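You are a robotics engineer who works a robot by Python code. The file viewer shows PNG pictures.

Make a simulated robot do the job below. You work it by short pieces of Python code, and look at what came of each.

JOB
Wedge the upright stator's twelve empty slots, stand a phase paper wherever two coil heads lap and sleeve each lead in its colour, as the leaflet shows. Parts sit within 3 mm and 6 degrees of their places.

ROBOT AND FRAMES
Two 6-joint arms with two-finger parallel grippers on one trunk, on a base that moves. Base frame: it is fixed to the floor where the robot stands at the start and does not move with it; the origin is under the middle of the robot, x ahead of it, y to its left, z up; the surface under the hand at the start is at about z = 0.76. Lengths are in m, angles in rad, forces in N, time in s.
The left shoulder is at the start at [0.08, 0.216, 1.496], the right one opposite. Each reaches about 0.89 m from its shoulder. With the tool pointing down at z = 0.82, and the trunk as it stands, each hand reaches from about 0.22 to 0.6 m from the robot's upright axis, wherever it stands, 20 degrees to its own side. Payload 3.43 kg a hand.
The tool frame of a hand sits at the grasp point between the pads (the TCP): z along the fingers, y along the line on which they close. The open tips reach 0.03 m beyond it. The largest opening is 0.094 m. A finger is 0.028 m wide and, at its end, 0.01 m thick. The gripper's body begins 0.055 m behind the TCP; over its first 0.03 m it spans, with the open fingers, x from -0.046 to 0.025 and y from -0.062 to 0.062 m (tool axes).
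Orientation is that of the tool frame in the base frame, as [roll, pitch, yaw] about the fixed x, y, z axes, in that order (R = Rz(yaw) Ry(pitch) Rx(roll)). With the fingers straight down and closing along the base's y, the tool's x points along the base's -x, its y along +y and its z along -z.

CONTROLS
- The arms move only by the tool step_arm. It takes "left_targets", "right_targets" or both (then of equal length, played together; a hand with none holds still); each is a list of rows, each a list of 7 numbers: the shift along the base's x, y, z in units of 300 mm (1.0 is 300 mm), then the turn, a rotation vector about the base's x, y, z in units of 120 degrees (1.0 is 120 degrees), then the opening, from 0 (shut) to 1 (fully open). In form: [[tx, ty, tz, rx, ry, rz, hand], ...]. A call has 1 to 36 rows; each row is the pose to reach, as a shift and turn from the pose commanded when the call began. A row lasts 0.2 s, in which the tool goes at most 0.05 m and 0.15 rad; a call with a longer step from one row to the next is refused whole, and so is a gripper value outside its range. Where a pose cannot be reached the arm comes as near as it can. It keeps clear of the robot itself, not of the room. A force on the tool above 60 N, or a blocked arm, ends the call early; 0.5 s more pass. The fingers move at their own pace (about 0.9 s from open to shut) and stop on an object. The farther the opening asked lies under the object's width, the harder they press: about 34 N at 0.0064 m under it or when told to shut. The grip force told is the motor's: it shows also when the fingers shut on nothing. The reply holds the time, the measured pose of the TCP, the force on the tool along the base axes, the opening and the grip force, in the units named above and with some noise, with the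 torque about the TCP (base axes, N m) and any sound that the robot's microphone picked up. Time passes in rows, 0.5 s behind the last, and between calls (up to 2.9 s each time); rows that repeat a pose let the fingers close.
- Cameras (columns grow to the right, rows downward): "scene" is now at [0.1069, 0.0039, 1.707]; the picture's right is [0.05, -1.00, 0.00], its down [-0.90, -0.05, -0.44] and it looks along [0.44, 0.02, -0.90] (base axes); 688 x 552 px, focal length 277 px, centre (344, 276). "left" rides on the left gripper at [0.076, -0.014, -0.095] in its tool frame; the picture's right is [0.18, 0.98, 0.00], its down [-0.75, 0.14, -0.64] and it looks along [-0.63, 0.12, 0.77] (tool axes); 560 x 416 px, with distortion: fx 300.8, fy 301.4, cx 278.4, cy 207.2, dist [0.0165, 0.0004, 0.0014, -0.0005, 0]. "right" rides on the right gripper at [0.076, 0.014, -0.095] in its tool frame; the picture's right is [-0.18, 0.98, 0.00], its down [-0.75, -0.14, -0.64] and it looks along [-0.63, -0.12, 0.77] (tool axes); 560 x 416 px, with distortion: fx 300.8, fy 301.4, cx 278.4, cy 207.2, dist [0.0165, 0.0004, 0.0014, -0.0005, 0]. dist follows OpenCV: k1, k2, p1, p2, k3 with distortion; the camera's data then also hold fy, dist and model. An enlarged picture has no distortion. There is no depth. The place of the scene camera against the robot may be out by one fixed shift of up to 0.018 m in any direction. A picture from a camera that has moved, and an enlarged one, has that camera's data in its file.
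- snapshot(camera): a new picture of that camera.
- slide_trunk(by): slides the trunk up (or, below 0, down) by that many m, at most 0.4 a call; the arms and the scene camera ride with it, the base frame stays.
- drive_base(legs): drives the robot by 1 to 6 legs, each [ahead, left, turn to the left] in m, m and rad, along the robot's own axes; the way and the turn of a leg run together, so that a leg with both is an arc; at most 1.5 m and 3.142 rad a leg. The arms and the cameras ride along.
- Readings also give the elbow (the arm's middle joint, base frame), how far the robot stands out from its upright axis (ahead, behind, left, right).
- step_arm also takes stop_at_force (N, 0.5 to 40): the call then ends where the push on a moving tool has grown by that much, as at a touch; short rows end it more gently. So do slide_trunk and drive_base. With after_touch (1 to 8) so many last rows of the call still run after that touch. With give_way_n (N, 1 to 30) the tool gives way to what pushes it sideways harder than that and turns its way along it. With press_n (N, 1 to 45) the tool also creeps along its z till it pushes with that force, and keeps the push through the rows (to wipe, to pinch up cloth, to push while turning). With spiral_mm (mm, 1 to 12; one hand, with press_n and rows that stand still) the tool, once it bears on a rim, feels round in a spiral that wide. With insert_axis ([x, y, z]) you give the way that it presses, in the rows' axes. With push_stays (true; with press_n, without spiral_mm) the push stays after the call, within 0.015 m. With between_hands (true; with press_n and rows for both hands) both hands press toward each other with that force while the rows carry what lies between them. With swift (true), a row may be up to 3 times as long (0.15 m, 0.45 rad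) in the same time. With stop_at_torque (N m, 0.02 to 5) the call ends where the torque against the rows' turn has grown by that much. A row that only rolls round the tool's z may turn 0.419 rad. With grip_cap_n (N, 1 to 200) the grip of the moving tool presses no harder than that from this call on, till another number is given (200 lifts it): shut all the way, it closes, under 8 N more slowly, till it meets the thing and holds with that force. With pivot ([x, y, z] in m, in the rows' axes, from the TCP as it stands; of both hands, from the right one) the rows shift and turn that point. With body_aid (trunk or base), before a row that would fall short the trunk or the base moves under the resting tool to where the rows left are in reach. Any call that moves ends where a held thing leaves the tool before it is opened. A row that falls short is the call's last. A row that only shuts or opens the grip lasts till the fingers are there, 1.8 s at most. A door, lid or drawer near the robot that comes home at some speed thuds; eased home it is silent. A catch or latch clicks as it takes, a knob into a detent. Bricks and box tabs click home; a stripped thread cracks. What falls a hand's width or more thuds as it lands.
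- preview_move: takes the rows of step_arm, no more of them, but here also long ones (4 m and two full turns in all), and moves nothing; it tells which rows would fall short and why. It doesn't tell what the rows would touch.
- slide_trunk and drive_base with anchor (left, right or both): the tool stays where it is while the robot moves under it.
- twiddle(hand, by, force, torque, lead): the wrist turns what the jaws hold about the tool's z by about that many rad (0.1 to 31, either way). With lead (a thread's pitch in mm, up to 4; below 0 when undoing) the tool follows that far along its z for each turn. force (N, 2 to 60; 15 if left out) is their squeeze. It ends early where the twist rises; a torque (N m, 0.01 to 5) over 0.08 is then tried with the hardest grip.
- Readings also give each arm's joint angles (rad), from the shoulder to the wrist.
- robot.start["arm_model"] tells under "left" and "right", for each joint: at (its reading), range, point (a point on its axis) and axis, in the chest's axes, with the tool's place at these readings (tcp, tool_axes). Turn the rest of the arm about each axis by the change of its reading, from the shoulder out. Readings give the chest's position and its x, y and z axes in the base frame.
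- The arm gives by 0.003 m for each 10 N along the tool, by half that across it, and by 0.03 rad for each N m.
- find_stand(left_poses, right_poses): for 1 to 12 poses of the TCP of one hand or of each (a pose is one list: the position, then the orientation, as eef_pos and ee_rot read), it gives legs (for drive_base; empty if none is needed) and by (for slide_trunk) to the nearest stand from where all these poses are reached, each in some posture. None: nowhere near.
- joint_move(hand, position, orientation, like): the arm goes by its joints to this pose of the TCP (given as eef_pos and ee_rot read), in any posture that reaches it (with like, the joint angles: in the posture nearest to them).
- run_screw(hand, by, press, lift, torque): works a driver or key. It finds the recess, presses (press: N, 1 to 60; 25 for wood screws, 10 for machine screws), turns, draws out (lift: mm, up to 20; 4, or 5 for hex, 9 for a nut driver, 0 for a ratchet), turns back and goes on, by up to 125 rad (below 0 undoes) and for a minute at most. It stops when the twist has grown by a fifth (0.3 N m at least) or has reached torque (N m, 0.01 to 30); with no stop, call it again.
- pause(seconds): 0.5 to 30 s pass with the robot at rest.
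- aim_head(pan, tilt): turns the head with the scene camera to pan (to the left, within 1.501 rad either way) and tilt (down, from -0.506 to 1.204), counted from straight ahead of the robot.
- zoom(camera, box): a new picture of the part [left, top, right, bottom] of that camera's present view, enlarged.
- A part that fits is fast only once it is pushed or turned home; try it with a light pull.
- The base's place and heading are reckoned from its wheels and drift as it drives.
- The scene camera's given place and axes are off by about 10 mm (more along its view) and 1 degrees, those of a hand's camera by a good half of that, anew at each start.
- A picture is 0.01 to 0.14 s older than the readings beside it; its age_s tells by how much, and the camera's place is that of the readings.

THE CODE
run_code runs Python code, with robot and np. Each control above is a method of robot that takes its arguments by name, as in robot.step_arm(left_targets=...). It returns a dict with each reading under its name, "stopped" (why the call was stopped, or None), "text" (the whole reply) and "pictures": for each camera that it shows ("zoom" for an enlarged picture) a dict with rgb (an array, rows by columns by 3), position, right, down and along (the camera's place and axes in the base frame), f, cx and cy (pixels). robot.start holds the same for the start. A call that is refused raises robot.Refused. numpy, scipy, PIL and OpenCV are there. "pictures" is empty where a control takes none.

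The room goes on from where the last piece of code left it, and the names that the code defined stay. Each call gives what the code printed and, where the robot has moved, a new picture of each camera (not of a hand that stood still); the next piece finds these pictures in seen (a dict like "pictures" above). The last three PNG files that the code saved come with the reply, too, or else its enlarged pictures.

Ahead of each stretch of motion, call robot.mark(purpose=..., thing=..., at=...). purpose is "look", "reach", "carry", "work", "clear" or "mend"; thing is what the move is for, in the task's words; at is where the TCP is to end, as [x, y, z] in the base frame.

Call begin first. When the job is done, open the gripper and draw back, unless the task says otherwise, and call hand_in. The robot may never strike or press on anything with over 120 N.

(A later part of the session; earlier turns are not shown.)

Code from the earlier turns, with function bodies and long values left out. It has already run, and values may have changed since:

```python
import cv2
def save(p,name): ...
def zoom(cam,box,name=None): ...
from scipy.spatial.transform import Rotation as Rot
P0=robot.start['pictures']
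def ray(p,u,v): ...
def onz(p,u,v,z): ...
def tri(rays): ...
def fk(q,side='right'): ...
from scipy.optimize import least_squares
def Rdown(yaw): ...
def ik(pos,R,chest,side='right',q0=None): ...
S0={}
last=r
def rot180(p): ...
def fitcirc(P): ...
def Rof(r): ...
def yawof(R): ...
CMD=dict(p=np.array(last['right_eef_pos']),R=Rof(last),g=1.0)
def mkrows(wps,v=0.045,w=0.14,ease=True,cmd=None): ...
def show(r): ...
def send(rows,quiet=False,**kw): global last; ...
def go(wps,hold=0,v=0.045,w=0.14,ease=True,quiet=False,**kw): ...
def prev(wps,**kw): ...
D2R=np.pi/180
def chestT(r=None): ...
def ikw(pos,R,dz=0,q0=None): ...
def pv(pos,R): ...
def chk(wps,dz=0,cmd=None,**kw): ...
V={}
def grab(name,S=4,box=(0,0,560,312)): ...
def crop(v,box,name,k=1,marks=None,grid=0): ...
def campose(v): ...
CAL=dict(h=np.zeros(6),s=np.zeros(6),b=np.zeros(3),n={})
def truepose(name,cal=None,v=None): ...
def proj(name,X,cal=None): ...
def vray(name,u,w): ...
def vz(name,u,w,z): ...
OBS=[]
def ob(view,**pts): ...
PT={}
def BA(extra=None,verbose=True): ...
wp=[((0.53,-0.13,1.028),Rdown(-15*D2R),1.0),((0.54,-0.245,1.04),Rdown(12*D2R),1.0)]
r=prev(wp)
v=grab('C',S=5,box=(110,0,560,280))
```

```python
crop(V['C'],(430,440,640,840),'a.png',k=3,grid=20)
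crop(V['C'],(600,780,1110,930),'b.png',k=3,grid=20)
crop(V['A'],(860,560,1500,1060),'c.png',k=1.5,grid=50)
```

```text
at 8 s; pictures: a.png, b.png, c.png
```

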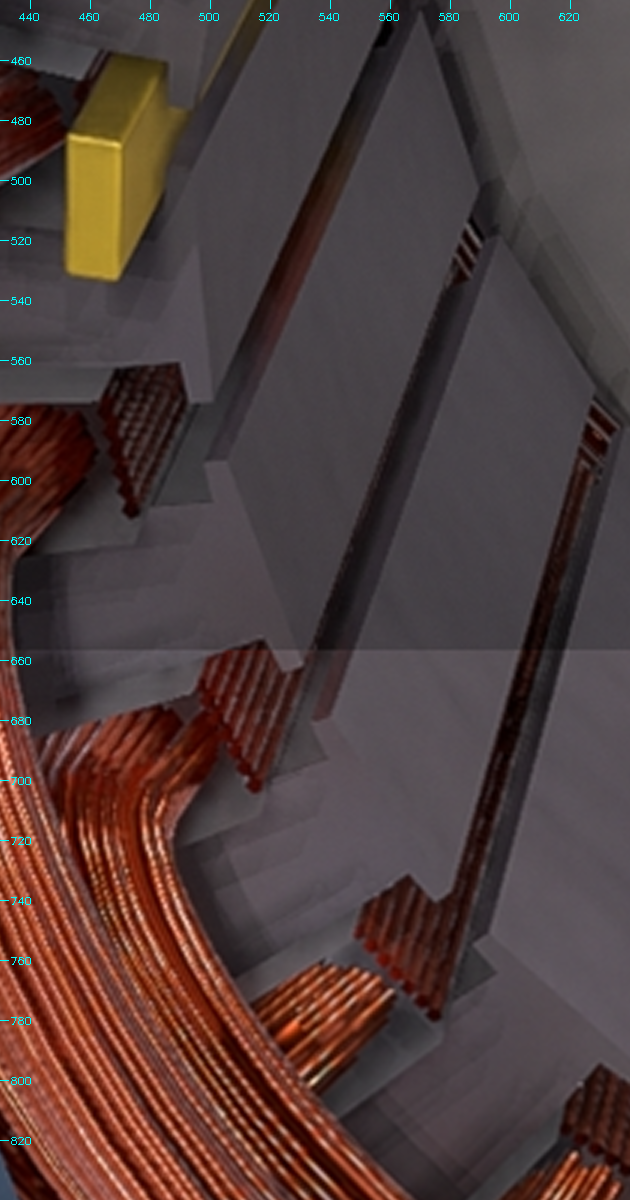

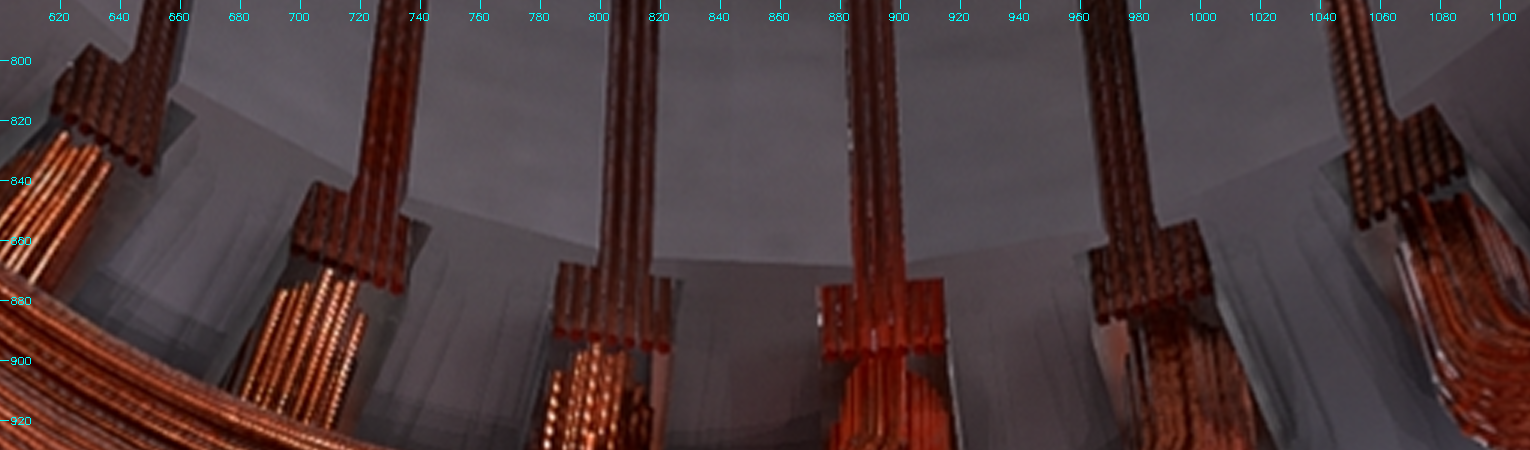

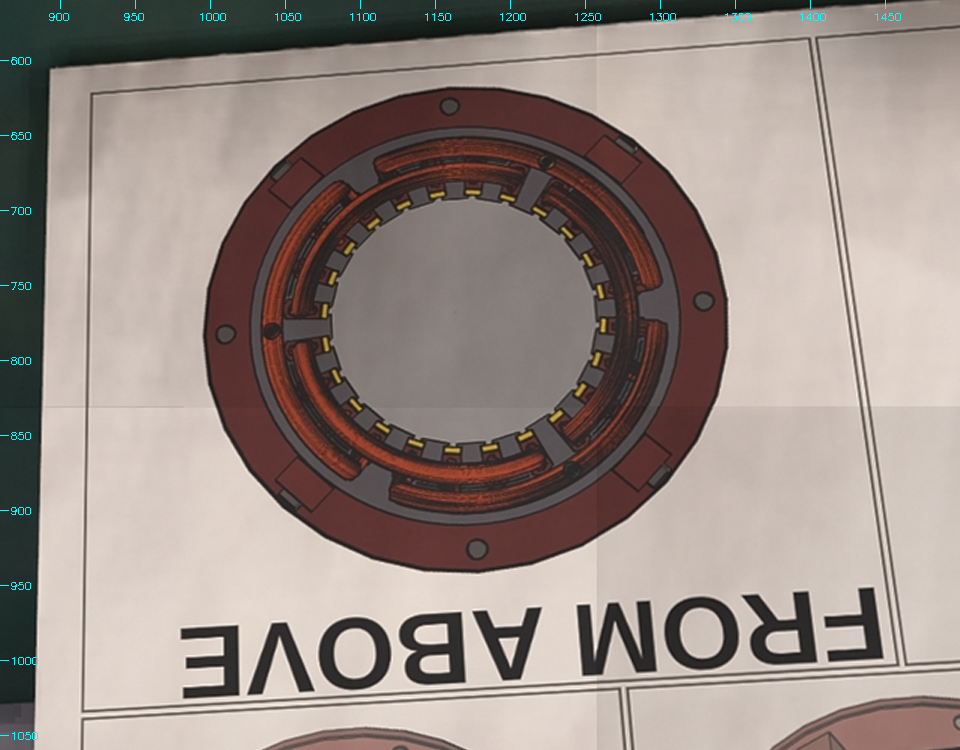

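```python
MP=dict(cx=0.568,cy=-0.252,th=-90*D2R,zc=0.89,rl=0.066,wg=0.009,rw=0.068,zw=0.90,rb=0.064,wm=0.004,rlead=0.094,ztip=0.986,ww=0.008,tw=0.003)
def sp(k,r,t,z,M=None):
    M=M or MP; a=M['th']+(k+0.5)*15*D2R
    return np.array([M['cx']+r*np.cos(a)-t*np.sin(a),M['cy']+r*np.sin(a)+t*np.cos(a),z])
def mpt(key,M):
    t=key[0]
    if t=='lip': return sp(key[1],M['rl'],key[2]*M['wg']/2,M['zc'],M)
    if t=='mouth': return sp(key[1],M['rb'],key[2]*M['wm']/2,M['zc'],M)
    if t=='wtop': return sp(key[1],M['rw'],0,M['zw'],M)
    if t=='wcor': return sp(key[1],M['rw']+key[3]*M['tw']/2,key[2]*M['ww']/2,M['zw'],M)
    if t=='tip': return sp(key[1]*8-0.5,M['rlead'],0,M['ztip'],M)
MOBS=[]
lipC={0:[(490,560.7),(500.7,607.3)],1:[(517.7,653.3),(539.7,692.7)],2:[(566,731.7),(595.7,763.7)],3:[(630,794.7),(665.3,819)],4:[(705,840.3),(744,855.7)],5:[(786,867.3),(827.7,873)],6:[(873,875.3),(914.7,873)],7:[(958.3,865.3),(999,853.3)],8:[(1040.3,835.7),(1078,814.7)]}
for k,(a,b) in lipC.items(): MOBS+=[('C',('lip',k,-1),a),('C',('lip',k,1),b)]
MOBS+=[('C',('mouth',0,-1),(501,573.7)),('C',('mouth',0,1),(506.3,593.3))]
for k,uv in {23:(461.5,509),22:(476,404),21:(524,300),20:(605,211),19:(714,145),18:(838,115.5),17:(964.5,123.5),16:(1081,164.5),15:(1177,240),14:(1242,334),13:(1276,443),12:(1282,550)}.items(): MOBS.append(('C',('wtop',k),uv))
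MOBS+=[('C',('wcor',23,-1,1),(452.7,484.7)),('C',('wcor',23,-1,-1),(471,486)),('C',('wcor',23,1,1),(452,531.7)),('C',('wcor',23,1,-1),(470,533.3))]
V['ra']=dict(S0['ra'],start=1);V['rb']=dict(S0['rb'],start=1)
MOBS+=[('ra',('wcor',23,-1,1),(100,25)),('ra',('wcor',23,1,1),(116,81)),('ra',('lip',0,-1),(189,134)),('ra',('lip',0,1),(216,185)),('ra',('lip',1,-1),(253,240)),('ra',('lip',1,1),(288,282)),('ra',('lip',2,-1),(329,326)),('ra',('lip',2,1),(370,361))]
ob('C',rtip=(92,855),ytip=(1478,138),rcol=(267,613),ycol=(1297,44),gcol=(1092,1046),f0=(2052,242),bfr=(1708,247),lc=(1850,638),lb=(2144,679))
ob('zr',rtip=(27,92)); ob('A',lc=(920.7,622),lb=(1159.7,630.3)); ob('B',lc=(1275,399))
def BA(extra=None,verbose=True,fix=()):
    names=sorted({o[1] for o in OBS if sum(1 for q in OBS if q[1]==o[1])>=2}); views=sorted({o[0] for o in OBS}|{o[0] for o in MOBS})
    for n in names:
        if n not in PT: PT[n]=tri([vray(o[0],*o[2]) for o in OBS if o[1]==n])[0]
    mk=list(MP); m0=np.array([MP[k] for k in mk])
    def unpack(x):
        cal=dict(h=x[:6],s=x[6:12],b=x[12:15],n={v:x[15+6*i:21+6*i] for i,v in enumerate(views)})
        k=15+6*len(views); return cal,{n:x[k+3*i:k+3+3*i] for i,n in enumerate(names)},dict(zip(mk,x[-len(mk):]))
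    byv={v:[o for o in OBS if o[0]==v and o[1] in names] for v in views}; mv={v:[o for o in MOBS if o[0]==v] for v in views}
    def f(x):
        cal,P,M=unpack(x); res=[]
        for v in views:
            X=[P[o[1]] for o in byv[v]]+[mpt(o[1],M) for o in mv[v]]
            if X: res.append(((proj(v,np.array(X),cal)-np.array([o[2] for o in byv[v]+mv[v]]))/V[v].get('sig',1.2)).ravel())
        res+= [cal['h']/np.r_[[0.004]*3,[0.008]*3],cal['s']/np.r_[[0.015]*3,[0.015]*3],cal['b']/[0.005,0.005,0.015]]
        res+= [cal['n'][v]/np.r_[[0.0004]*3,[0.0012]*3] for v in views]
        res.append((x[-len(mk):]-m0)/0.1)
        if extra: res.append(extra(cal,P,M))
        return np.concatenate(res)
    x0=np.r_[CAL['h'],CAL['s'],CAL['b'],np.concatenate([CAL['n'].get(v,np.zeros(6)) for v in views]),np.concatenate([PT[n] for n in names]),m0]
    s=least_squares(f,x0,loss='soft_l1',f_scale=2,x_scale=0.001,max_nfev=40); cal,P,M=unpack(s.x)
    CAL['n'].update(cal.pop('n')); CAL.update(cal); PT.update(P); MP.update(M); cov=np.linalg.inv(s.jac.T@s.jac); sd=np.sqrt(np.diag(cov))
    print('cost',s.cost,len(s.fun),'h',cal['h'],'sd',sd[:6],'\ns',cal['s'],'b',cal['b'])
    print({k:'%.4f(%.1f)'%(M[k],1000*e) for k,e in zip(mk,sd[-len(mk):])})
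    if verbose:
        k=15+6*len(views)
        for i,n in enumerate(names): print(n,P[n],sd[k+3*i:k+3+3*i],[ (o[0],round(float(np.linalg.norm(proj(o[0],P[n])[0]-o[2])),1)) for o in OBS if o[1]==n])
        for v in views: print(v,CAL['n'][v]*1000,[round(float(np.linalg.norm(proj(o[0],mpt(o[1],MP))[0]-o[2])),1) for o in mv[v]])
BA()
```

```text
cost 34.244684934543514 271 h [-0.0075 -0.003  -0.0021  0.0005 -0.0046 -0.0068] sd [0.001  0.0028 0.0033 0.0028 0.002  0.0018] 
s [-0.0031  0.0063 -0.0078 -0.0078  0.0087  0.0062] b [-0.0009 -0.0014 -0.0024]
{'cx': '0.5652(1.3)', 'cy': '-0.2518(1.0)', 'th': '-1.5956(2.1)', 'zc': '0.8800(4.6)', 'rl': '0.0669(0.5)', 'wg': '0.0084(0.1)', 'rw': '0.0685(0.5)', 'zw': '0.8919(4.6)', 'rb': '0.0653(0.5)', 'wm': '0.0037(0.3)', 'rlead': '0.0940(100.0)', 'ztip': '0.9860(100.0)', 'ww': '0.0078(0.2)', 'tw': '0.0030(0.2)'}
bfr [ 0.5305 -0.0794  0.7934] [0.001  0.0009 0.0042] [('A', 0.1), ('B', 0.1), ('zb', 0.8), ('C', 0.1)]
bnr [ 0.4587 -0.0778  0.7928] [0.001  0.001  0.0044] [('A', 0.2), ('B', 0.5), ('zb', 1.7)]
bolt1 [ 0.5686 -0.1341  0.7626] [0.0012 0.0012 0.0045] [('A', 0.0), ('zc', 0.3), ('SA', 0.4), ('B', 0.3)]
bolt2 [ 0.448  -0.2495  0.762 ] [0.0011 0.0015 0.0047] [('zc', 0.2), ('SA', 0.7), ('B', 0.5)]
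f0 [ 0.5148 -0.0588  0.8619] [0.0009 0.0009 0.0042] [('A', 0.2), ('B', 0.3), ('zb', 0.9), ('C', 0.5)]
f1 [ 0.5156 -0.0267  0.8622] [0.001  0.0009 0.0042] [('A', 0.1), ('B', 0.2), ('zb', 0.1)]
f2 [0.5168 0.0055 0.8625] [0.001  0.0009 0.0042] [('A', 0.1), ('B', 0.1), ('zb', 0.5)]
gcol [ 0.6475 -0.2064  0.9146] [0.0012 0.001  0.0043] [('zc', 0.6), ('SA', 0.7), ('zr', 0.1), ('C', 0.5)]
gtip [ 0.648  -0.2066  0.9861] [0.0018 0.0013 0.0048] [('zc', 0.7), ('SA', 0.4), ('zr', 0.6)]
lb [0.6328 0.0841 0.7732] [0.0012 0.001  0.0043] [('C', 0.5), ('A', 0.6)]
lc [0.6272 0.0085 0.7649] [0.0011 0.0009 0.0043] [('C', 0.3), ('A', 0.0), ('B', 0.4)]
n0 [ 0.4752 -0.0577  0.8622] [0.001  0.0009 0.0042] [('A', 0.3), ('B', 0.3), ('zb', 0.2)]
n1 [ 0.4761 -0.0257  0.8622] [0.001  0.0009 0.0042] [('A', 0.3), ('B', 0.4), ('zb', 0.9)]
rcol [ 0.563  -0.3463  0.9145] [0.0013 0.0013 0.0045] [('SA', 0.9), ('zr', 0.7), ('C', 0.3)]
rtip [ 0.5628 -0.3464  0.9841] [0.0013 0.0013 0.0043] [('C', 0.2), ('zr', 0.7)]
ycol [ 0.485  -0.2019  0.9146] [0.001  0.001  0.0043] [('zc', 0.8), ('SA', 0.8), ('C', 0.2)]
ytip [ 0.4841 -0.2026  0.9861] [0.001  0.001  0.0043] [('zc', 0.4), ('SA', 0.9), ('C', 0.2)]
A [ 0.1242 -0.0654  0.1118 -0.1217 -0.4761 -0.0715] []
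B [-0.0774  0.1198  0.0292  0.2586  0.0008  0.1496] []
C [ 0.0086 -0.076   0.015  -0.5949  0.2752 -0.0154] [1.0, 0.6, 0.2, 0.8, 0.3, 0.6, 0.2, 0.3, 0.3, 0.3, 1.3, 0.7, 0.2, 0.6, 0.6, 0.5, 0.4, 0.3, 0.4, 0.4, 1.1, 2.9, 3.3, 2.5, 0.9, 2.4, 2.7, 1.0, 0.8, 2.9, 1.5, 1.2, 0.5, 2.4, 0.4, 1.2]
SA [-0.0488  0.0313 -0.0272  0.1245  0.4334  0.0808] []
ra [ 0.0093  0.1112 -0.141   0.3705 -0.1069 -0.0901] [0.7, 1.2, 0.6, 2.1, 1.3, 1.7, 0.3, 1.7]
zb [ 0.0001 -0.0303  0.0047 -0.2785 -0.0317  0.0295] []
zc [ 0.0228 -0.0178  0.0254 -0.062  -0.2521 -0.1705] []
zr [-0.0377 -0.0714 -0.0187 -0.0407  0.0489  0.1112] []
at 8 s; pictures: none, as the robot has not moved
```

```python
crop(V['C'],(280,740,560,1200),'a.png',k=2.5,grid=20)
crop(V['C'],(1380,560,1660,1080),'b.png',k=2.5,grid=20)
# nominal camera in tool frame
Rtc=np.c_[[-0.18,0.98,0.0],[-0.75,-0.14,-0.64],[-0.63,-0.12,0.77]]
p=P0['right']; Rt=Rof(robot.start); o,Rc=campose(p); print(Rt.T@Rc, Rt.T@(o-np.array(robot.start['right_eef_pos'])))
RTC=Rt.T@Rc; TTC=Rt.T@(o-np.array(robot.start['right_eef_pos']))
def toolpose(name,noise=True):
    o,R=campose(V[name]); Rt=R@RTC.T; p=o-Rt@TTC
    if noise and name in CAL['n']:
        e=CAL['n'][name]; c=o+R@np.array([0,0,0.12]); Re=Rot.from_rotvec(e[3:]).as_matrix(); p=c+Re@(p-c)+e[:3]; Rt=Re@Rt
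    return p,Rt
for n in 'ABC':
    p,R=toolpose(n,False); print(n,p,V[n]['cp'],Rot.from_matrix(R@V[n]['cR'].T).as_rotvec())
def camtool(cal=None):
    d=(cal or CAL)['h']; return TTC+RTC@d[:3],RTC@Rot.from_rotvec(d[3:]).as_matrix()
print(camtool())
```

```text
[[-0.1851 -0.754  -0.6302]
 [ 0.9827 -0.1408 -0.1202]
 [ 0.0019 -0.6416  0.7671]] [ 0.0756  0.0145 -0.0951]
A [0.5193 0.0898 1.0047] [0.52  0.09  1.005] [ 0.0054 -0.0051 -0.0017]
B [ 0.495  -0.0768  1.0108] [ 0.495 -0.075  1.012] [ 0.0037 -0.0059  0.0009]
C [ 0.5421 -0.2482  1.0418] [ 0.54  -0.245  1.04 ] [ 0.0045  0.004  -0.0026]
(array([ 0.0806,  0.0078, -0.0947]), array([[-0.1829, -0.7556, -0.629 ],
       [ 0.9831, -0.1342, -0.1246],
       [ 0.0097, -0.6412,  0.7673]]))
at 8 s; pictures: a.png, b.png
```

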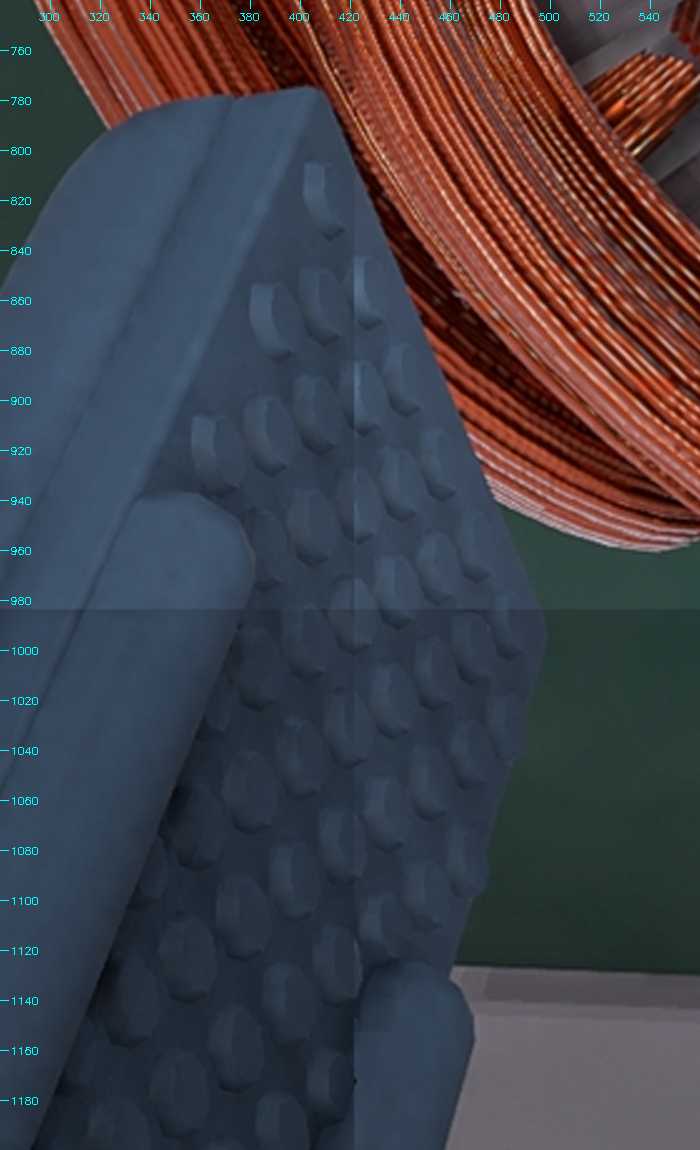

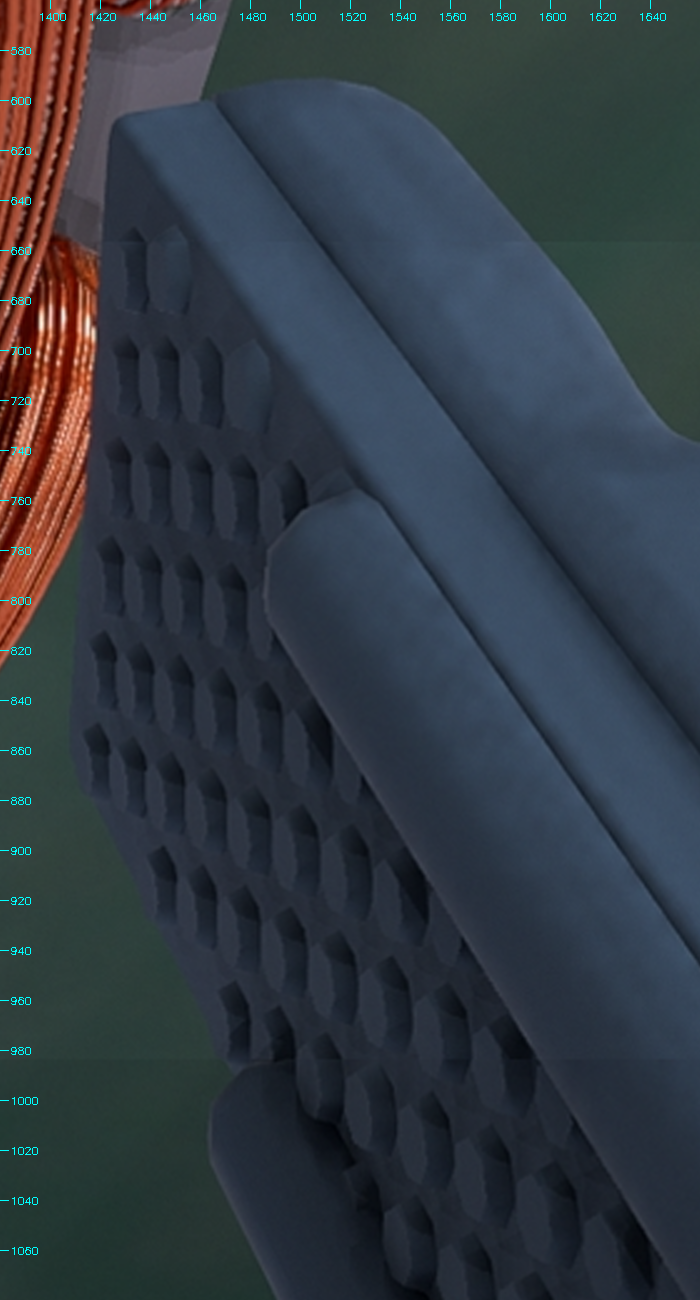

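```python
def tray_(name,u,w,cal=None):
    v=V[name]; o,R=camtool(cal); d=R@np.array([(u-v['cx'])/v['f'],(w-v['cy'])/v['f'],1]); return o,d/np.linalg.norm(d)
def ty(name,u,w,y,cal=None):
    o,d=tray_(name,u,w,cal); return o+d*(y-o[1])/d[1]
def tproj(name,X,cal=None):
    v=V[name]; o,R=camtool(cal); c=(np.atleast_2d(X)-o)@R
    return np.c_[v['cx']+v['f']*c[:,0]/c[:,2],v['cy']+v['f']*c[:,1]/c[:,2]]
for uv,y in [((407,774),-0.047),((499,990),-0.047),((1425,606),0.047),((1408,862),0.047)]: print(ty('C',*uv,y))
from scipy.optimize import minimize
for nm,a,b in [('near',(407,774),(1425,606)),('far',(499,990),(1408,862))]:
    o,d1=tray_('C',*a);o,d2=tray_('C',*b)
    s=np.linalg.lstsq(np.c_[-d1,d2],np.array([0,0.094,0]),rcond=None)[0]; print(nm,o+s[0]*d1,o+s[1]*d2)
```

```text
[ 0.0174 -0.047   0.0298]
[-0.0091 -0.047   0.03  ]
[0.0162 0.047  0.0322]
[-0.0112  0.047   0.0323]
near [ 0.0169 -0.0474  0.0308] [0.0169 0.0466 0.0308]
far [-0.0098 -0.0474  0.031 ] [-0.0101  0.0466  0.0309]
at 8 s; pictures: none, as the robot has not moved
```

```python
def pol(X): 
    d=np.array(X)[:2]-[MP['cx'],MP['cy']]; return round(np.linalg.norm(d),4),round(np.degrees(np.arctan2(d[1],d[0])-MP['th'])%360,1),round(X[2],4)
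for nm,uv in dict(in1=(838,72),in2=(700,108),in3=(600,158),in4=(420,440),in5=(1330,500),in6=(1100,882),in7=(850,940),in8=(490,730),out_in=(343,450),inn_out=(328,450),out_out=(231,470),o1=(1420,500),o2=(1437,460),o3=(1506,440)).items():
    print(nm,[pol(vz('C',*uv,z)) for z in (0.895,0.9,0.905)])
# core bottom
for uv in [(815,682),(887,687),(750,664)]:
    print([pol(vz('C',*uv,z)) for z in (0.79,0.8,0.81)])
print('block bottom corner',[vz('C',1635,209,z) for z in (0.75,0.755,0.76)])
zoom('scene',[200,235,270,300],'a.png'); zoom('left',[0,150,560,416],'b.png')
```

```text
in1 [(np.float64(0.0738), np.float64(276.9), np.float64(0.895)), (np.float64(0.0744), np.float64(276.9), np.float64(0.9)), (np.float64(0.075), np.float64(276.8), np.float64(0.905))]
in2 [(np.float64(0.0736), np.float64(292.2), np.float64(0.895)), (np.float64(0.0741), np.float64(291.7), np.float64(0.9)), (np.float64(0.0746), np.float64(291.2), np.float64(0.905))]
in3 [(np.float64(0.0744), np.float64(304.3), np.float64(0.895)), (np.float64(0.0747), np.float64(303.5), np.float64(0.9)), (np.float64(0.075), np.float64(302.7), np.float64(0.905))]
in4 [(np.float64(0.0754), np.float64(343.8), np.float64(0.895)), (np.float64(0.0746), np.float64(342.3), np.float64(0.9)), (np.float64(0.0739), np.float64(340.7), np.float64(0.905))]
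in5 [(np.float64(0.0753), np.float64(194.4), np.float64(0.895)), (np.float64(0.0741), np.float64(196.1), np.float64(0.9)), (np.float64(0.073), np.float64(197.7), np.float64(0.905))]
in6 [(np.float64(0.0736), np.float64(130.2), np.float64(0.895)), (np.float64(0.0704), np.float64(131.2), np.float64(0.9)), (np.float64(0.0671), np.float64(132.3), np.float64(0.905))]
in7 [(np.float64(0.0725), np.float64(90.2), np.float64(0.895)), (np.float64(0.0688), np.float64(90.0), np.float64(0.9)), (np.float64(0.0652), np.float64(89.9), np.float64(0.905))]
in8 [(np.float64(0.0728), np.float64(23.9), np.float64(0.895)), (np.float64(0.0706), np.float64(22.3), np.float64(0.9)), (np.float64(0.0685), np.float64(20.5), np.float64(0.905))]
out_in [(np.float64(0.0868), np.float64(347.5), np.float64(0.895)), (np.float64(0.0857), np.float64(346.1), np.float64(0.9)), (np.float64(0.0846), np.float64(344.7), np.float64(0.905))]
inn_out [(np.float64(0.0891), np.float64(347.9), np.float64(0.895)), (np.float64(0.0879), np.float64(346.5), np.float64(0.9)), (np.float64(0.0868), np.float64(345.2), np.float64(0.905))]
out_out [(np.float64(0.1042), np.float64(351.8), np.float64(0.895)), (np.float64(0.1026), np.float64(350.7), np.float64(0.9)), (np.float64(0.101), np.float64(349.5), np.float64(0.905))]
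o1 [(np.float64(0.0895), np.float64(192.6), np.float64(0.895)), (np.float64(0.0879), np.float64(194.0), np.float64(0.9)), (np.float64(0.0865), np.float64(195.4), np.float64(0.905))]
o2 [(np.float64(0.0919), np.float64(196.4), np.float64(0.895)), (np.float64(0.0904), np.float64(197.7), np.float64(0.9)), (np.float64(0.089), np.float64(199.1), np.float64(0.905))]
o3 [(np.float64(0.1023), np.float64(196.7), np.float64(0.895)), (np.float64(0.1007), np.float64(197.9), np.float64(0.9)), (np.float64(0.0991), np.float64(199.1), np.float64(0.905))]
[(np.float64(0.07), np.float64(82.7), np.float64(0.79)), (np.float64(0.0651), np.float64(82.1), np.float64(0.8)), (np.float64(0.0601), np.float64(81.5), np.float64(0.81))]
[(np.float64(0.0705), np.float64(97.5), np.float64(0.79)), (np.float64(0.0655), np.float64(97.6), np.float64(0.8)), (np.float64(0.0605), np.float64(97.8), np.float64(0.81))]
[(np.float64(0.0701), np.float64(68.9), np.float64(0.79)), (np.float64(0.0654), np.float64(67.8), np.float64(0.8)), (np.float64(0.0607), np.float64(66.5), np.float64(0.81))]
block bottom corner [array([ 0.5318, -0.0766,  0.75  ]), array([ 0.5309, -0.079 ,  0.755 ]), array([ 0.5299, -0.0813,  0.76  ])]
at 8 s; pictures: a.png, b.png
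```

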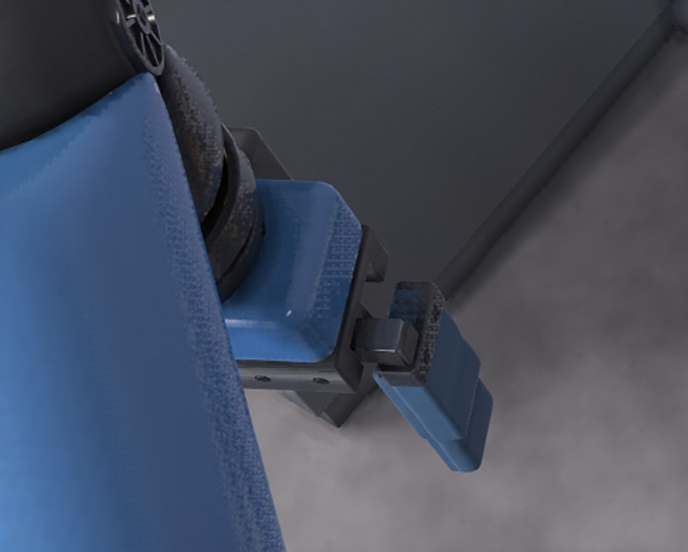

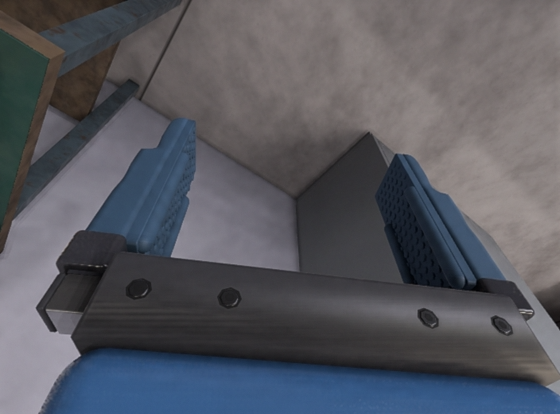

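```python
def fing(cal,P,M):
    out=[];xs=[]
    for a,b in [((407,774),(1425,606)),((499,990),(1408,862))]:
        o,d1=tray_('C',*a,cal);o,d2=tray_('C',*b,cal)
        A=np.c_[-d1,d2];bb=np.array([0,0.094,0]);s=np.linalg.solve(A.T@A,A.T@bb); p1=o+s[0]*d1;p2=o+s[1]*d2
        out+=[(p1[1]+p2[1])/2/0.0004,((p1[2]+p2[2])/2-0.03)/0.0007]+list((p2-p1-bb)/0.0004); xs.append((p1[0]+p2[0])/2)
    out.append(np.mean(xs)/0.002); fing.xs=xs
    return np.array(out)
BA(fing,verbose=False); print(fing(CAL,PT,MP),fing.xs,camtool()[0]); print(PT['n0'],PT['f0'],PT['gtip'],PT['rtip'],PT['ytip'])
ZW=PT['f0'][2]
WA=dict(n0=(314.7,191.8),f0=(414,410),n1=(489,177),f1=(570.5,399),n2=(666,163),f2=(730,389.5),n3=(846,144.5),f3=(891,378.5),n4=(1029,129),f4=(1053.5,363),n5=(1215.5,112.5),f5=(1219,351))
WT={k:vz('A',*uv,ZW) for k,uv in WA.items()}
for k in WT: print(k,WT[k])
LEAN=15*D2R
def Rl(yaw,lean=LEAN): return Rot.from_euler('z',yaw).as_matrix()@Rot.from_euler('y',-lean).as_matrix()@np.diag([-1.,1,-1])
print(Rl(0))
GT=np.array([-0.005,0,0.03-0.020])  # wedge top in tool frame
def slotyaw(k): return MP['th']+(k+0.5)*15*D2R
for k in [0,3,6,9,11]:
    R=Rl(slotyaw(k)); 
    for zt in [1.025,0.93]:
        p=sp(k,MP['rw'],0,zt)-R@GT; print(k,p,ikw(p,R))
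for n in ['n0','n5','f5']:
    R=Rl(-1.6*D2R)
    for zt in [0.862,0.98,1.025]:
        p=np.r_[WT[n][:2],zt]-R@GT; print(n,p,ikw(p,R))
```

```text
cost 35.72173741317404 282 h [-0.007  -0.002  -0.0024  0.0008 -0.0048 -0.0074] sd [0.0005 0.001  0.0007 0.0028 0.002  0.0016] 
s [-0.0033  0.0054 -0.008  -0.008   0.0089  0.0058] b [-0.0008 -0.0012 -0.0025]
{'cx': '0.5658(1.2)', 'cy': '-0.2513(0.5)', 'th': '-1.5953(1.9)', 'zc': '0.8809(2.1)', 'rl': '0.0669(0.5)', 'wg': '0.0084(0.1)', 'rw': '0.0685(0.5)', 'zw': '0.8928(2.0)', 'rb': '0.0653(0.5)', 'wm': '0.0037(0.3)', 'rlead': '0.0940(100.0)', 'ztip': '0.9860(100.0)', 'ww': '0.0078(0.2)', 'tw': '0.0030(0.2)'}
[-0.0735 -0.0991  0.1809 -0.0002  0.0917 -0.0884  0.1327 -0.5746 -0.0021 -0.4139  1.4251] [np.float64(0.01630047322335266), np.float64(-0.010600123564573911)] [ 0.0799  0.0082 -0.0956]
[ 0.4758 -0.0575  0.8631] [ 0.5153 -0.0586  0.8629] [ 0.6486 -0.2061  0.987 ] [ 0.5634 -0.3459  0.9851] [ 0.4847 -0.2022  0.987 ]
n0 [ 0.4759 -0.0577  0.8629]
f0 [ 0.5154 -0.0586  0.8629]
n1 [ 0.4766 -0.0256  0.8629]
f1 [ 0.5163 -0.0265  0.8629]
n2 [0.4775 0.0065 0.8629]
f2 [0.5175 0.0056 0.8629]
n3 [0.4778 0.0387 0.8629]
f3 [0.5184 0.0377 0.8629]
n4 [0.4785 0.0708 0.8629]
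f4 [0.5185 0.0699 0.8629]
n5 [0.4792 0.103  0.8629]
f5 [0.5193 0.102  0.8629]
[[-0.9659  0.      0.2588]
 [ 0.      1.      0.    ]
 [-0.2588  0.     -0.9659]]
0 [ 0.5722 -0.3121  1.0334] (array([ 1.0983,  0.2713,  0.    ,  1.6521, -0.1956, -1.7421,  0.7833]), np.float64(4.2067730621925294e-13))
0 [ 0.5722 -0.3121  0.9384] (array([ 1.0983,  0.2464,  0.    ,  1.3876, -0.194 , -1.4582,  0.8392]), np.float64(2.7502805801259302e-12))
3 [ 0.6133 -0.2897  1.0334] (array([ 1.086 ,  0.2784,  0.    ,  1.6419, -0.0157, -1.659 ,  0.0579]), np.float64(5.04538339114969e-13))
3 [ 0.6133 -0.2897  0.9384] (array([ 1.086 ,  0.2542,  0.    ,  1.3767, -0.016 , -1.3697,  0.0625]), np.float64(7.401615921135318e-12))
6 [ 0.6265 -0.2449  1.0334] (array([ 1.073 ,  0.2731,  0.    ,  1.6494,  0.1719, -1.7201, -0.6682]), np.float64(2.944891196992411e-13))
6 [ 0.6265 -0.2449  0.9384] (array([ 1.073 ,  0.2484,  0.    ,  1.3848,  0.1716, -1.435 , -0.7174]), np.float64(2.742875726673843e-11))
9 [ 0.6041 -0.2038  1.0334] (array([ 1.0668,  0.2585,  0.    ,  1.6701,  0.2759, -1.8954, -1.3974]), np.float64(5.1678752349540625e-12))
9 [ 0.6041 -0.2038  0.9384] (array([ 1.0668,  0.2323,  0.    ,  1.407 ,  0.2614, -1.6163, -1.4753]), np.float64(2.6329565644703954e-11))
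11 [ 0.5752 -0.191   1.0334] (array([ 1.0688,  0.2373,  0.    ,  1.6902,  0.2653, -2.0071, -1.9102]), np.float64(0.005525266919564319))
11 [ 0.5752 -0.191   0.9384] (array([ 1.0685,  0.2204,  0.    ,  1.4233,  0.2401, -1.7533, -1.9848]), np.float64(6.746397102552096e-11))
n0 [ 0.4684 -0.0574  0.8704] (array([ 0.7415, -0.367 ,  0.    ,  1.8148,  0.0679, -1.1943, -0.2622]), np.float64(4.625191530933418e-13))
n0 [ 0.4684 -0.0574  0.9884] (array([ 0.7416, -0.3855,  0.    ,  2.1992,  0.0632, -1.5594, -0.238 ]), np.float64(7.088549504980895e-14))
n0 [ 0.4684 -0.0574  1.0334] (array([ 0.7416, -0.3575,  0.    ,  2.3237,  0.0638, -1.7116, -0.2284]), np.float64(4.797748073627326e-13))
n5 [0.4718 0.1032 0.8704] (array([ 0.0145, -0.3162,  0.    ,  1.7783, -0.1273, -1.2313,  0.5102]), np.float64(1.023964846829101e-09))
n5 [0.4718 0.1032 0.9884] (array([ 0.0146, -0.3295,  0.    ,  2.1597, -0.12  , -1.5966,  0.4644]), np.float64(2.522240708739384e-10))
n5 [0.4718 0.1032 1.0334] (array([ 0.0147, -0.3   ,  0.    ,  2.2817, -0.1218, -1.7471,  0.446 ]), np.float64(5.0716295805173076e-09))
f5 [0.5119 0.1022 0.8704] (array([ 0.0833, -0.2187,  0.    ,  1.6996, -0.1097, -1.2418,  0.4359]), np.float64(1.316972509397898e-11))
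f5 [0.5119 0.1022 0.9884] (array([ 0.0834, -0.2255,  0.    ,  2.0766, -0.1039, -1.61  ,  0.3962]), np.float64(1.3288919331085524e-12))
f5 [0.5119 0.1022 1.0334] (array([ 0.0834, -0.1944,  0.    ,  2.1945, -0.1056, -1.7581,  0.3805]), np.float64(1.955534170547427e-14))
at 8 s; pictures: none, as the robot has not moved
```

```python
G=lambda mm: mm/94.0
RW=Rl(-1.6*D2R)
def wpick(n,up=0): return WT[n]+[0,0,up]-RW@GT
wp=[((0.53,-0.15,1.032),Rl(6*D2R,7*D2R),G(70)),((0.482,-0.072,0.985),Rl(0,14*D2R),G(35)),(wpick('n0',0.032),RW,G(22))]
chk(wp); r=prev(wp)
if 'short' not in r['text']:
    robot.mark(purpose='reach',thing='wedge',at=[float(x) for x in wpick('n0')])
    go(wp)
    v=grab('D',S=4,box=(140,0,420,280)); p,R=toolpose('D'); print(p-CMD['p'],Rot.from_matrix(R@CMD['R'].T).as_rotvec())
    crop(v,(0,0,1120,1120),'a.png',grid=100,marks=[proj('D',WT[k])[0] for k in WT])
```

```text
rows 8 err 0.0000 j6 min -1.989 j4 min 1.85 j7 -0.78..-0.26
8 right hand would fall short: row 5, 6, 7, 8 (row 5: the arm would meet the robot's body; short by 0.017 m and 0.017 rad; no clear posture reaches the last pose from here; it does with the base 0.0 m ahead and 0.1 to the left; it does with the tool turned by [0.0, 0.262, 0.0] rad about the base axes; with body_aid the robot looks for a place from which the rows are in reach)
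at 8 s; pictures: scene
```

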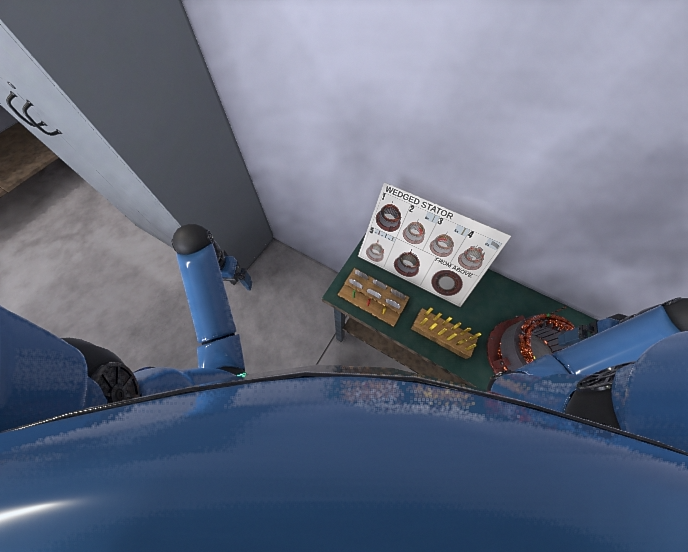

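```python
GT=np.array([0.002,0,0.03-0.020]); RW=Rdown(-1.6*D2R)
wp=[((0.53,-0.15,1.03),Rdown(6*D2R),G(70)),((0.485,-0.072,0.985),Rdown(0),G(35)),(wpick('n0',0.032),RW,G(22))]
chk(wp); r=prev(wp)
r=prev(wp+[(wpick('n0'),RW,G(22)),(wpick('n0',0.1),RW,G(22)),(wpick('n0',0.15)+[0.03,-0.03,0],RW,G(22))])
r=prev(wp+[(wpick('n1'),RW,G(22)),(wpick('n2'),RW,G(22)),(wpick('n5'),RW,G(22)),(wpick('n5',0.14),RW,G(22))])
```

```text
rows 8 err 0.0007 j6 min -2.007 j4 min 1.83 j7 -0.78..-0.19
8 every row is in reach
12 every row is in reach
15 every row is in reach
at 8 s; pictures: scene
```

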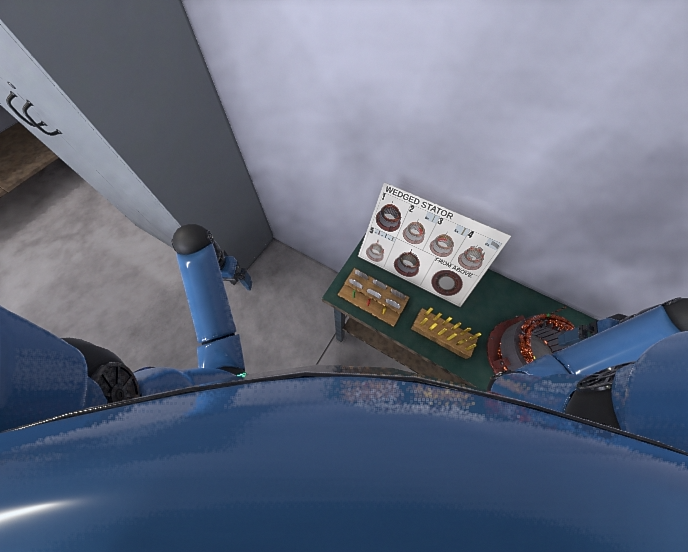

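```python
wp=[((0.535,-0.15,1.026),Rdown(6*D2R),G(70)),((0.487,-0.072,0.98),Rdown(0),G(35)),(wpick('n0',0.032),RW,G(22))]
robot.mark(purpose='reach',thing='wedge',at=[float(x) for x in wpick('n0')])
go(wp)
def err(n): 
    p,R=toolpose(n,False); print(n,'pose',p,'err mm',(p-V[n]['cp'])*1000,'mrad',Rot.from_matrix(R@V[n]['cR'].T).as_rotvec()*1000)
v=grab('D',S=4,box=(140,0,420,280)); err('D')
crop(v,(0,0,1120,1120),'a.png',grid=100,marks=[proj('D',WT[k])[0] for k in WT])
```

```text
t 10.6 pos [ 0.4778 -0.0603  0.9066] yaw -1.9 z [-0.0039  0.0027] F [0.5, 0.3, -0.1] M [0.0, 0.02, -0.02] gap 0.0216 grip 0.1 stop: None
    right joints allow a turn about the tool's z of: [3.142, -2.793]
D pose [ 0.4798 -0.0589  0.9065] err mm [ 1.9504 -1.2117  1.628 ] mrad [ 4.3982  1.8235 -4.4993]
at 11 s; pictures: scene, right, a.png
```

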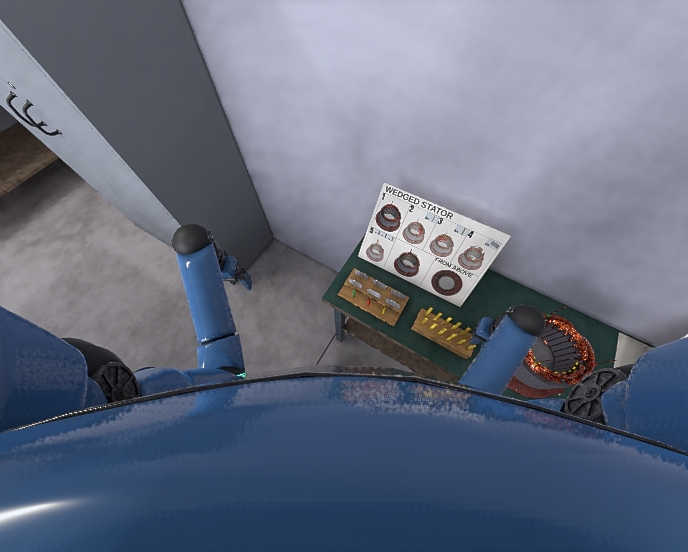

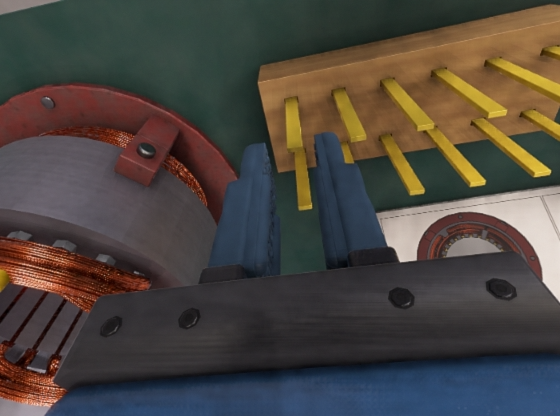

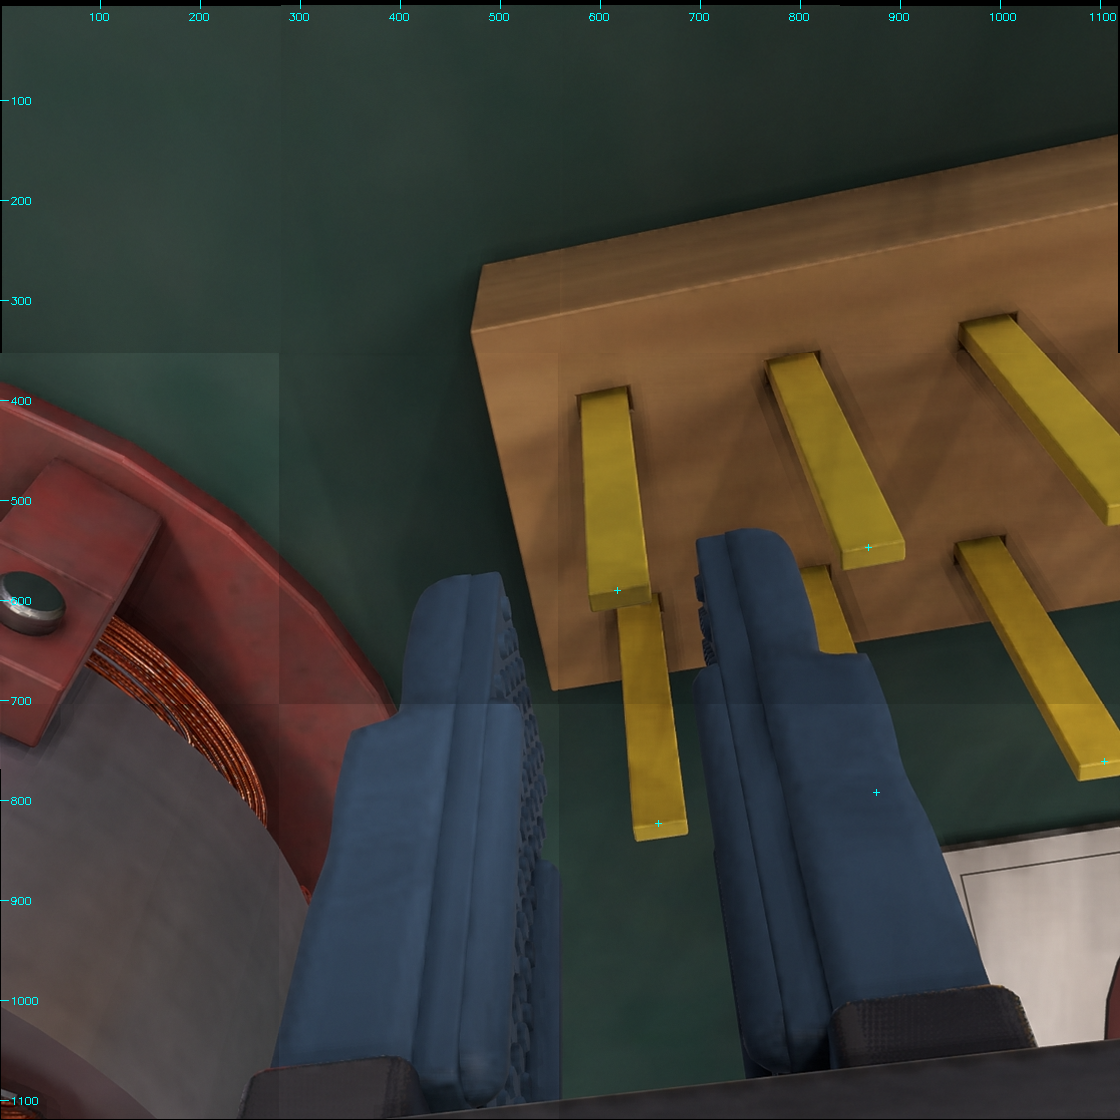

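```python
ob('D',n0=(619.7,598.5),n1=(873,553),f0=(661,830),bnr=(471,331),bfr=(554,690),lc=(961,876))
BA(fing,verbose=False); print(fing.xs,camtool()[0],{k:CAL['n'][k]*1000 for k in 'ABCD'})
ZW=PT['f0'][2]; WT={k:vz('A',*uv,ZW) for k,uv in WA.items()}; print(PT['n0'],WT['n0'])
p,R=toolpose('D'); print('wedge in tool',R.T@(PT['n0']-p))
print('base of wedge',vz('D',605,393,PT['bnr'][2]), 'top front',vz('D',618.5,591,ZW))
```

```text
cost 40.82485457483292 300 h [-0.007  -0.0019 -0.0023  0.0008 -0.0046 -0.007 ] sd [0.0004 0.0009 0.0007 0.0025 0.0019 0.0015] 
s [-0.0031  0.0056 -0.0075 -0.0074  0.0089  0.0058] b [-0.0007 -0.0009 -0.0027]
{'cx': '0.5659(1.2)', 'cy': '-0.2510(0.5)', 'th': '-1.5957(1.9)', 'zc': '0.8813(2.1)', 'rl': '0.0668(0.5)', 'wg': '0.0084(0.1)', 'rw': '0.0684(0.5)', 'zw': '0.8931(2.0)', 'rb': '0.0652(0.5)', 'wm': '0.0037(0.3)', 'rlead': '0.0940(100.0)', 'ztip': '0.9860(100.0)', 'ww': '0.0077(0.2)', 'tw': '0.0029(0.2)'}
[np.float64(0.016207804858756968), np.float64(-0.01069268924414242)] [ 0.0798  0.0082 -0.0956] {'A': array([ 0.2484, -0.2388,  0.3048, -0.6518, -0.9655, -0.1415]), 'B': array([-0.0134,  0.3188,  0.1135,  0.7548, -0.4474,  0.1749]), 'C': array([ 0.1901,  0.0971,  0.1479, -0.0207, -0.0956, -0.1473]), 'D': array([-0.3997, -0.1668, -0.461 , -0.3623,  1.1807,  0.014 ])}
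[ 0.4761 -0.0575  0.8635] [ 0.4761 -0.0574  0.8636]
wedge in tool [0.0032 0.0013 0.0426]
base of wedge [ 0.4744 -0.0573  0.7948] top front [ 0.475  -0.0575  0.8636]
at 11 s; pictures: none, as the robot has not moved
```

```python
p,R=toolpose('D'); d=wpick('n0')-p; print(d)
go([(CMD['p']+d,RW,G(18))],v=0.02)
def here(name='tmp'):
    z=zoom('right',[230,90,370,194]); V[name]=dict(z,cp=CMD['p'].copy(),cR=CMD['R'].copy()); CAL['n'].pop(name,None); return toolpose(name,False)
p,R=here(); print(p,'want',wpick('n0')); err('tmp')
crop(V['tmp'],(0,0,560,416),'a.png',k=2,grid=50,marks=proj('tmp',PT['n0']))
```

```text
[-0.0013  0.0016 -0.0325]
t 11.5 pos [ 0.4777 -0.0585  0.8724] yaw -1.9 z [-0.0059  0.0028] F [-0.5, 0.2, -0.1] M [0.02, -0.01, 0.02] gap 0.0177 grip 0.0 stop: None
    right joints allow a turn about the tool's z of: [3.142, -2.793]
[ 0.4763 -0.0566  0.8716] want [ 0.4781 -0.0575  0.8736]
tmp pose [ 0.4763 -0.0566  0.8716] err mm [-0.209  -0.4732 -0.8482] mrad [ 4.3502  4.2463 -2.4495]
at 11 s; pictures: scene, right, a.png
```

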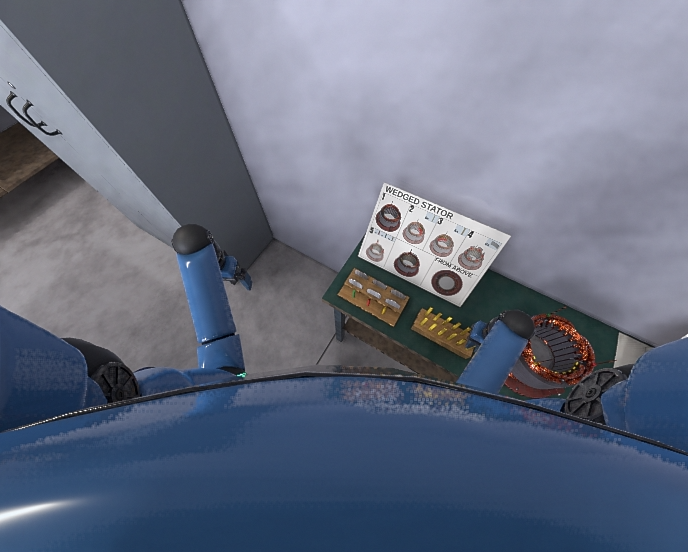

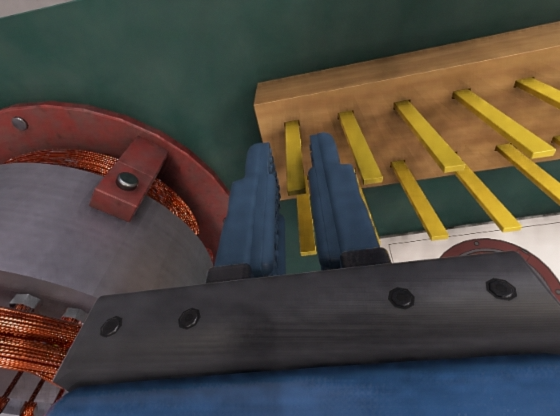

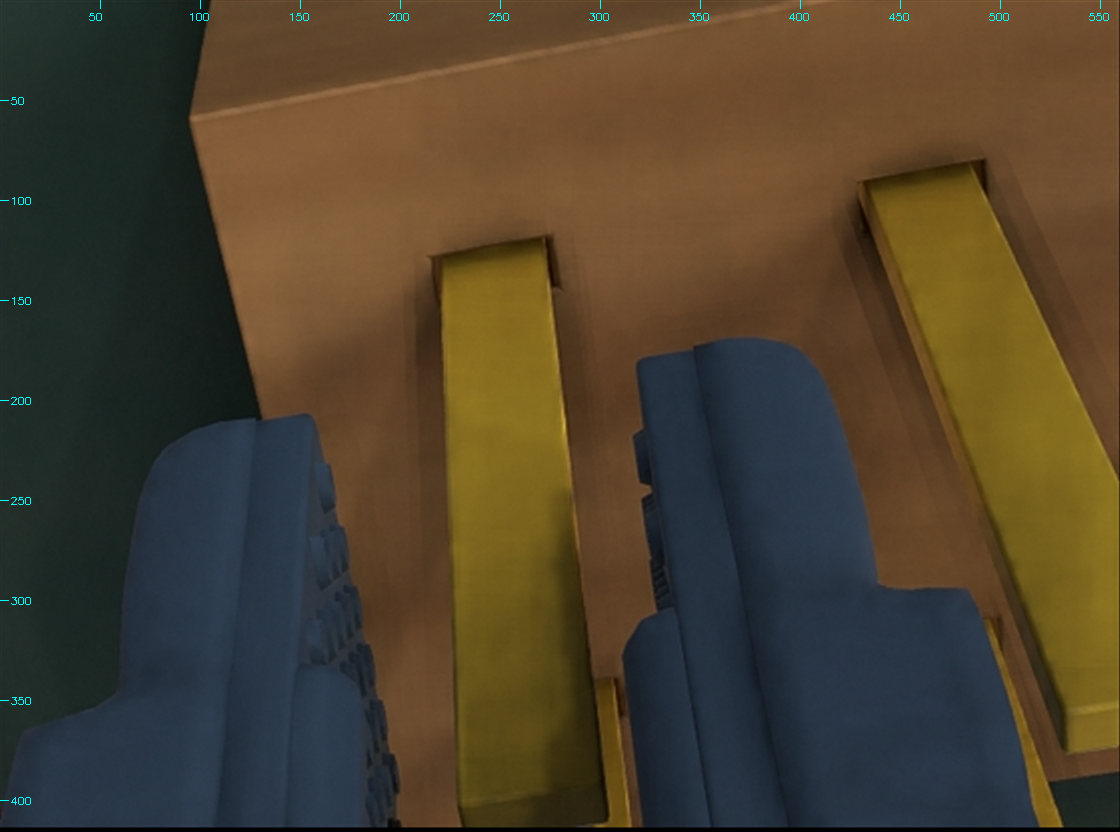

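```python
print(proj('tmp',PT['n0']),proj('tmp',PT['bnr']),vz('tmp',264.5,398,ZW))
a=last['pictures']['right']; b=seen['right']
print(a['position'],b['position'],a['age_s'],b['age_s'])
ga=cv2.cvtColor(a['rgb'],cv2.COLOR_RGB2GRAY)[10:110,250:500].astype(np.float32); gb=cv2.cvtColor(b['rgb'],cv2.COLOR_RGB2GRAY)[10:110,250:500].astype(np.float32)
print(cv2.phaseCorrelate(ga,gb))
print(last['text'])
```

```text
[[253.9653 420.339 ]] [[86.0286 70.2363]] [ 0.4733 -0.0558  0.8636]
Traceback (most recent call last):
  File "code35", line 3, in <module>
    a=last['pictures']['right']; b=seen['right']
      ~~~~~~~~~~~~~~~~^^^^^^^^^
KeyError: 'right'
at 11 s; pictures: none, as the robot has not moved
```

```python
import inspect
def tz(name,u,w,z):
    o,d=tray_(name,u,w); return o+d*(z-o[2])/d[2]
V['E']=V['tmp']; ob('E',bnr=(95.5,59))
print(tz('E',264.5,398,0.0088), tz('E',229,404,0.0088),tz('E',300,392,0.0088))
print('tips',tz('E',157,207,0.03),tz('E',318,179,0.03))
print('hole',tz('E',247,122,0.0775))
```

```text
[0.0024 0.0005 0.0088] [ 0.0023 -0.0034  0.0088] [0.0025 0.0044 0.0088]
tips [ 0.016  -0.0092  0.03  ] [0.0162 0.0095 0.03  ]
hole [0.0034 0.0005 0.0775]
at 11 s; pictures: none, as the robot has not moved
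```

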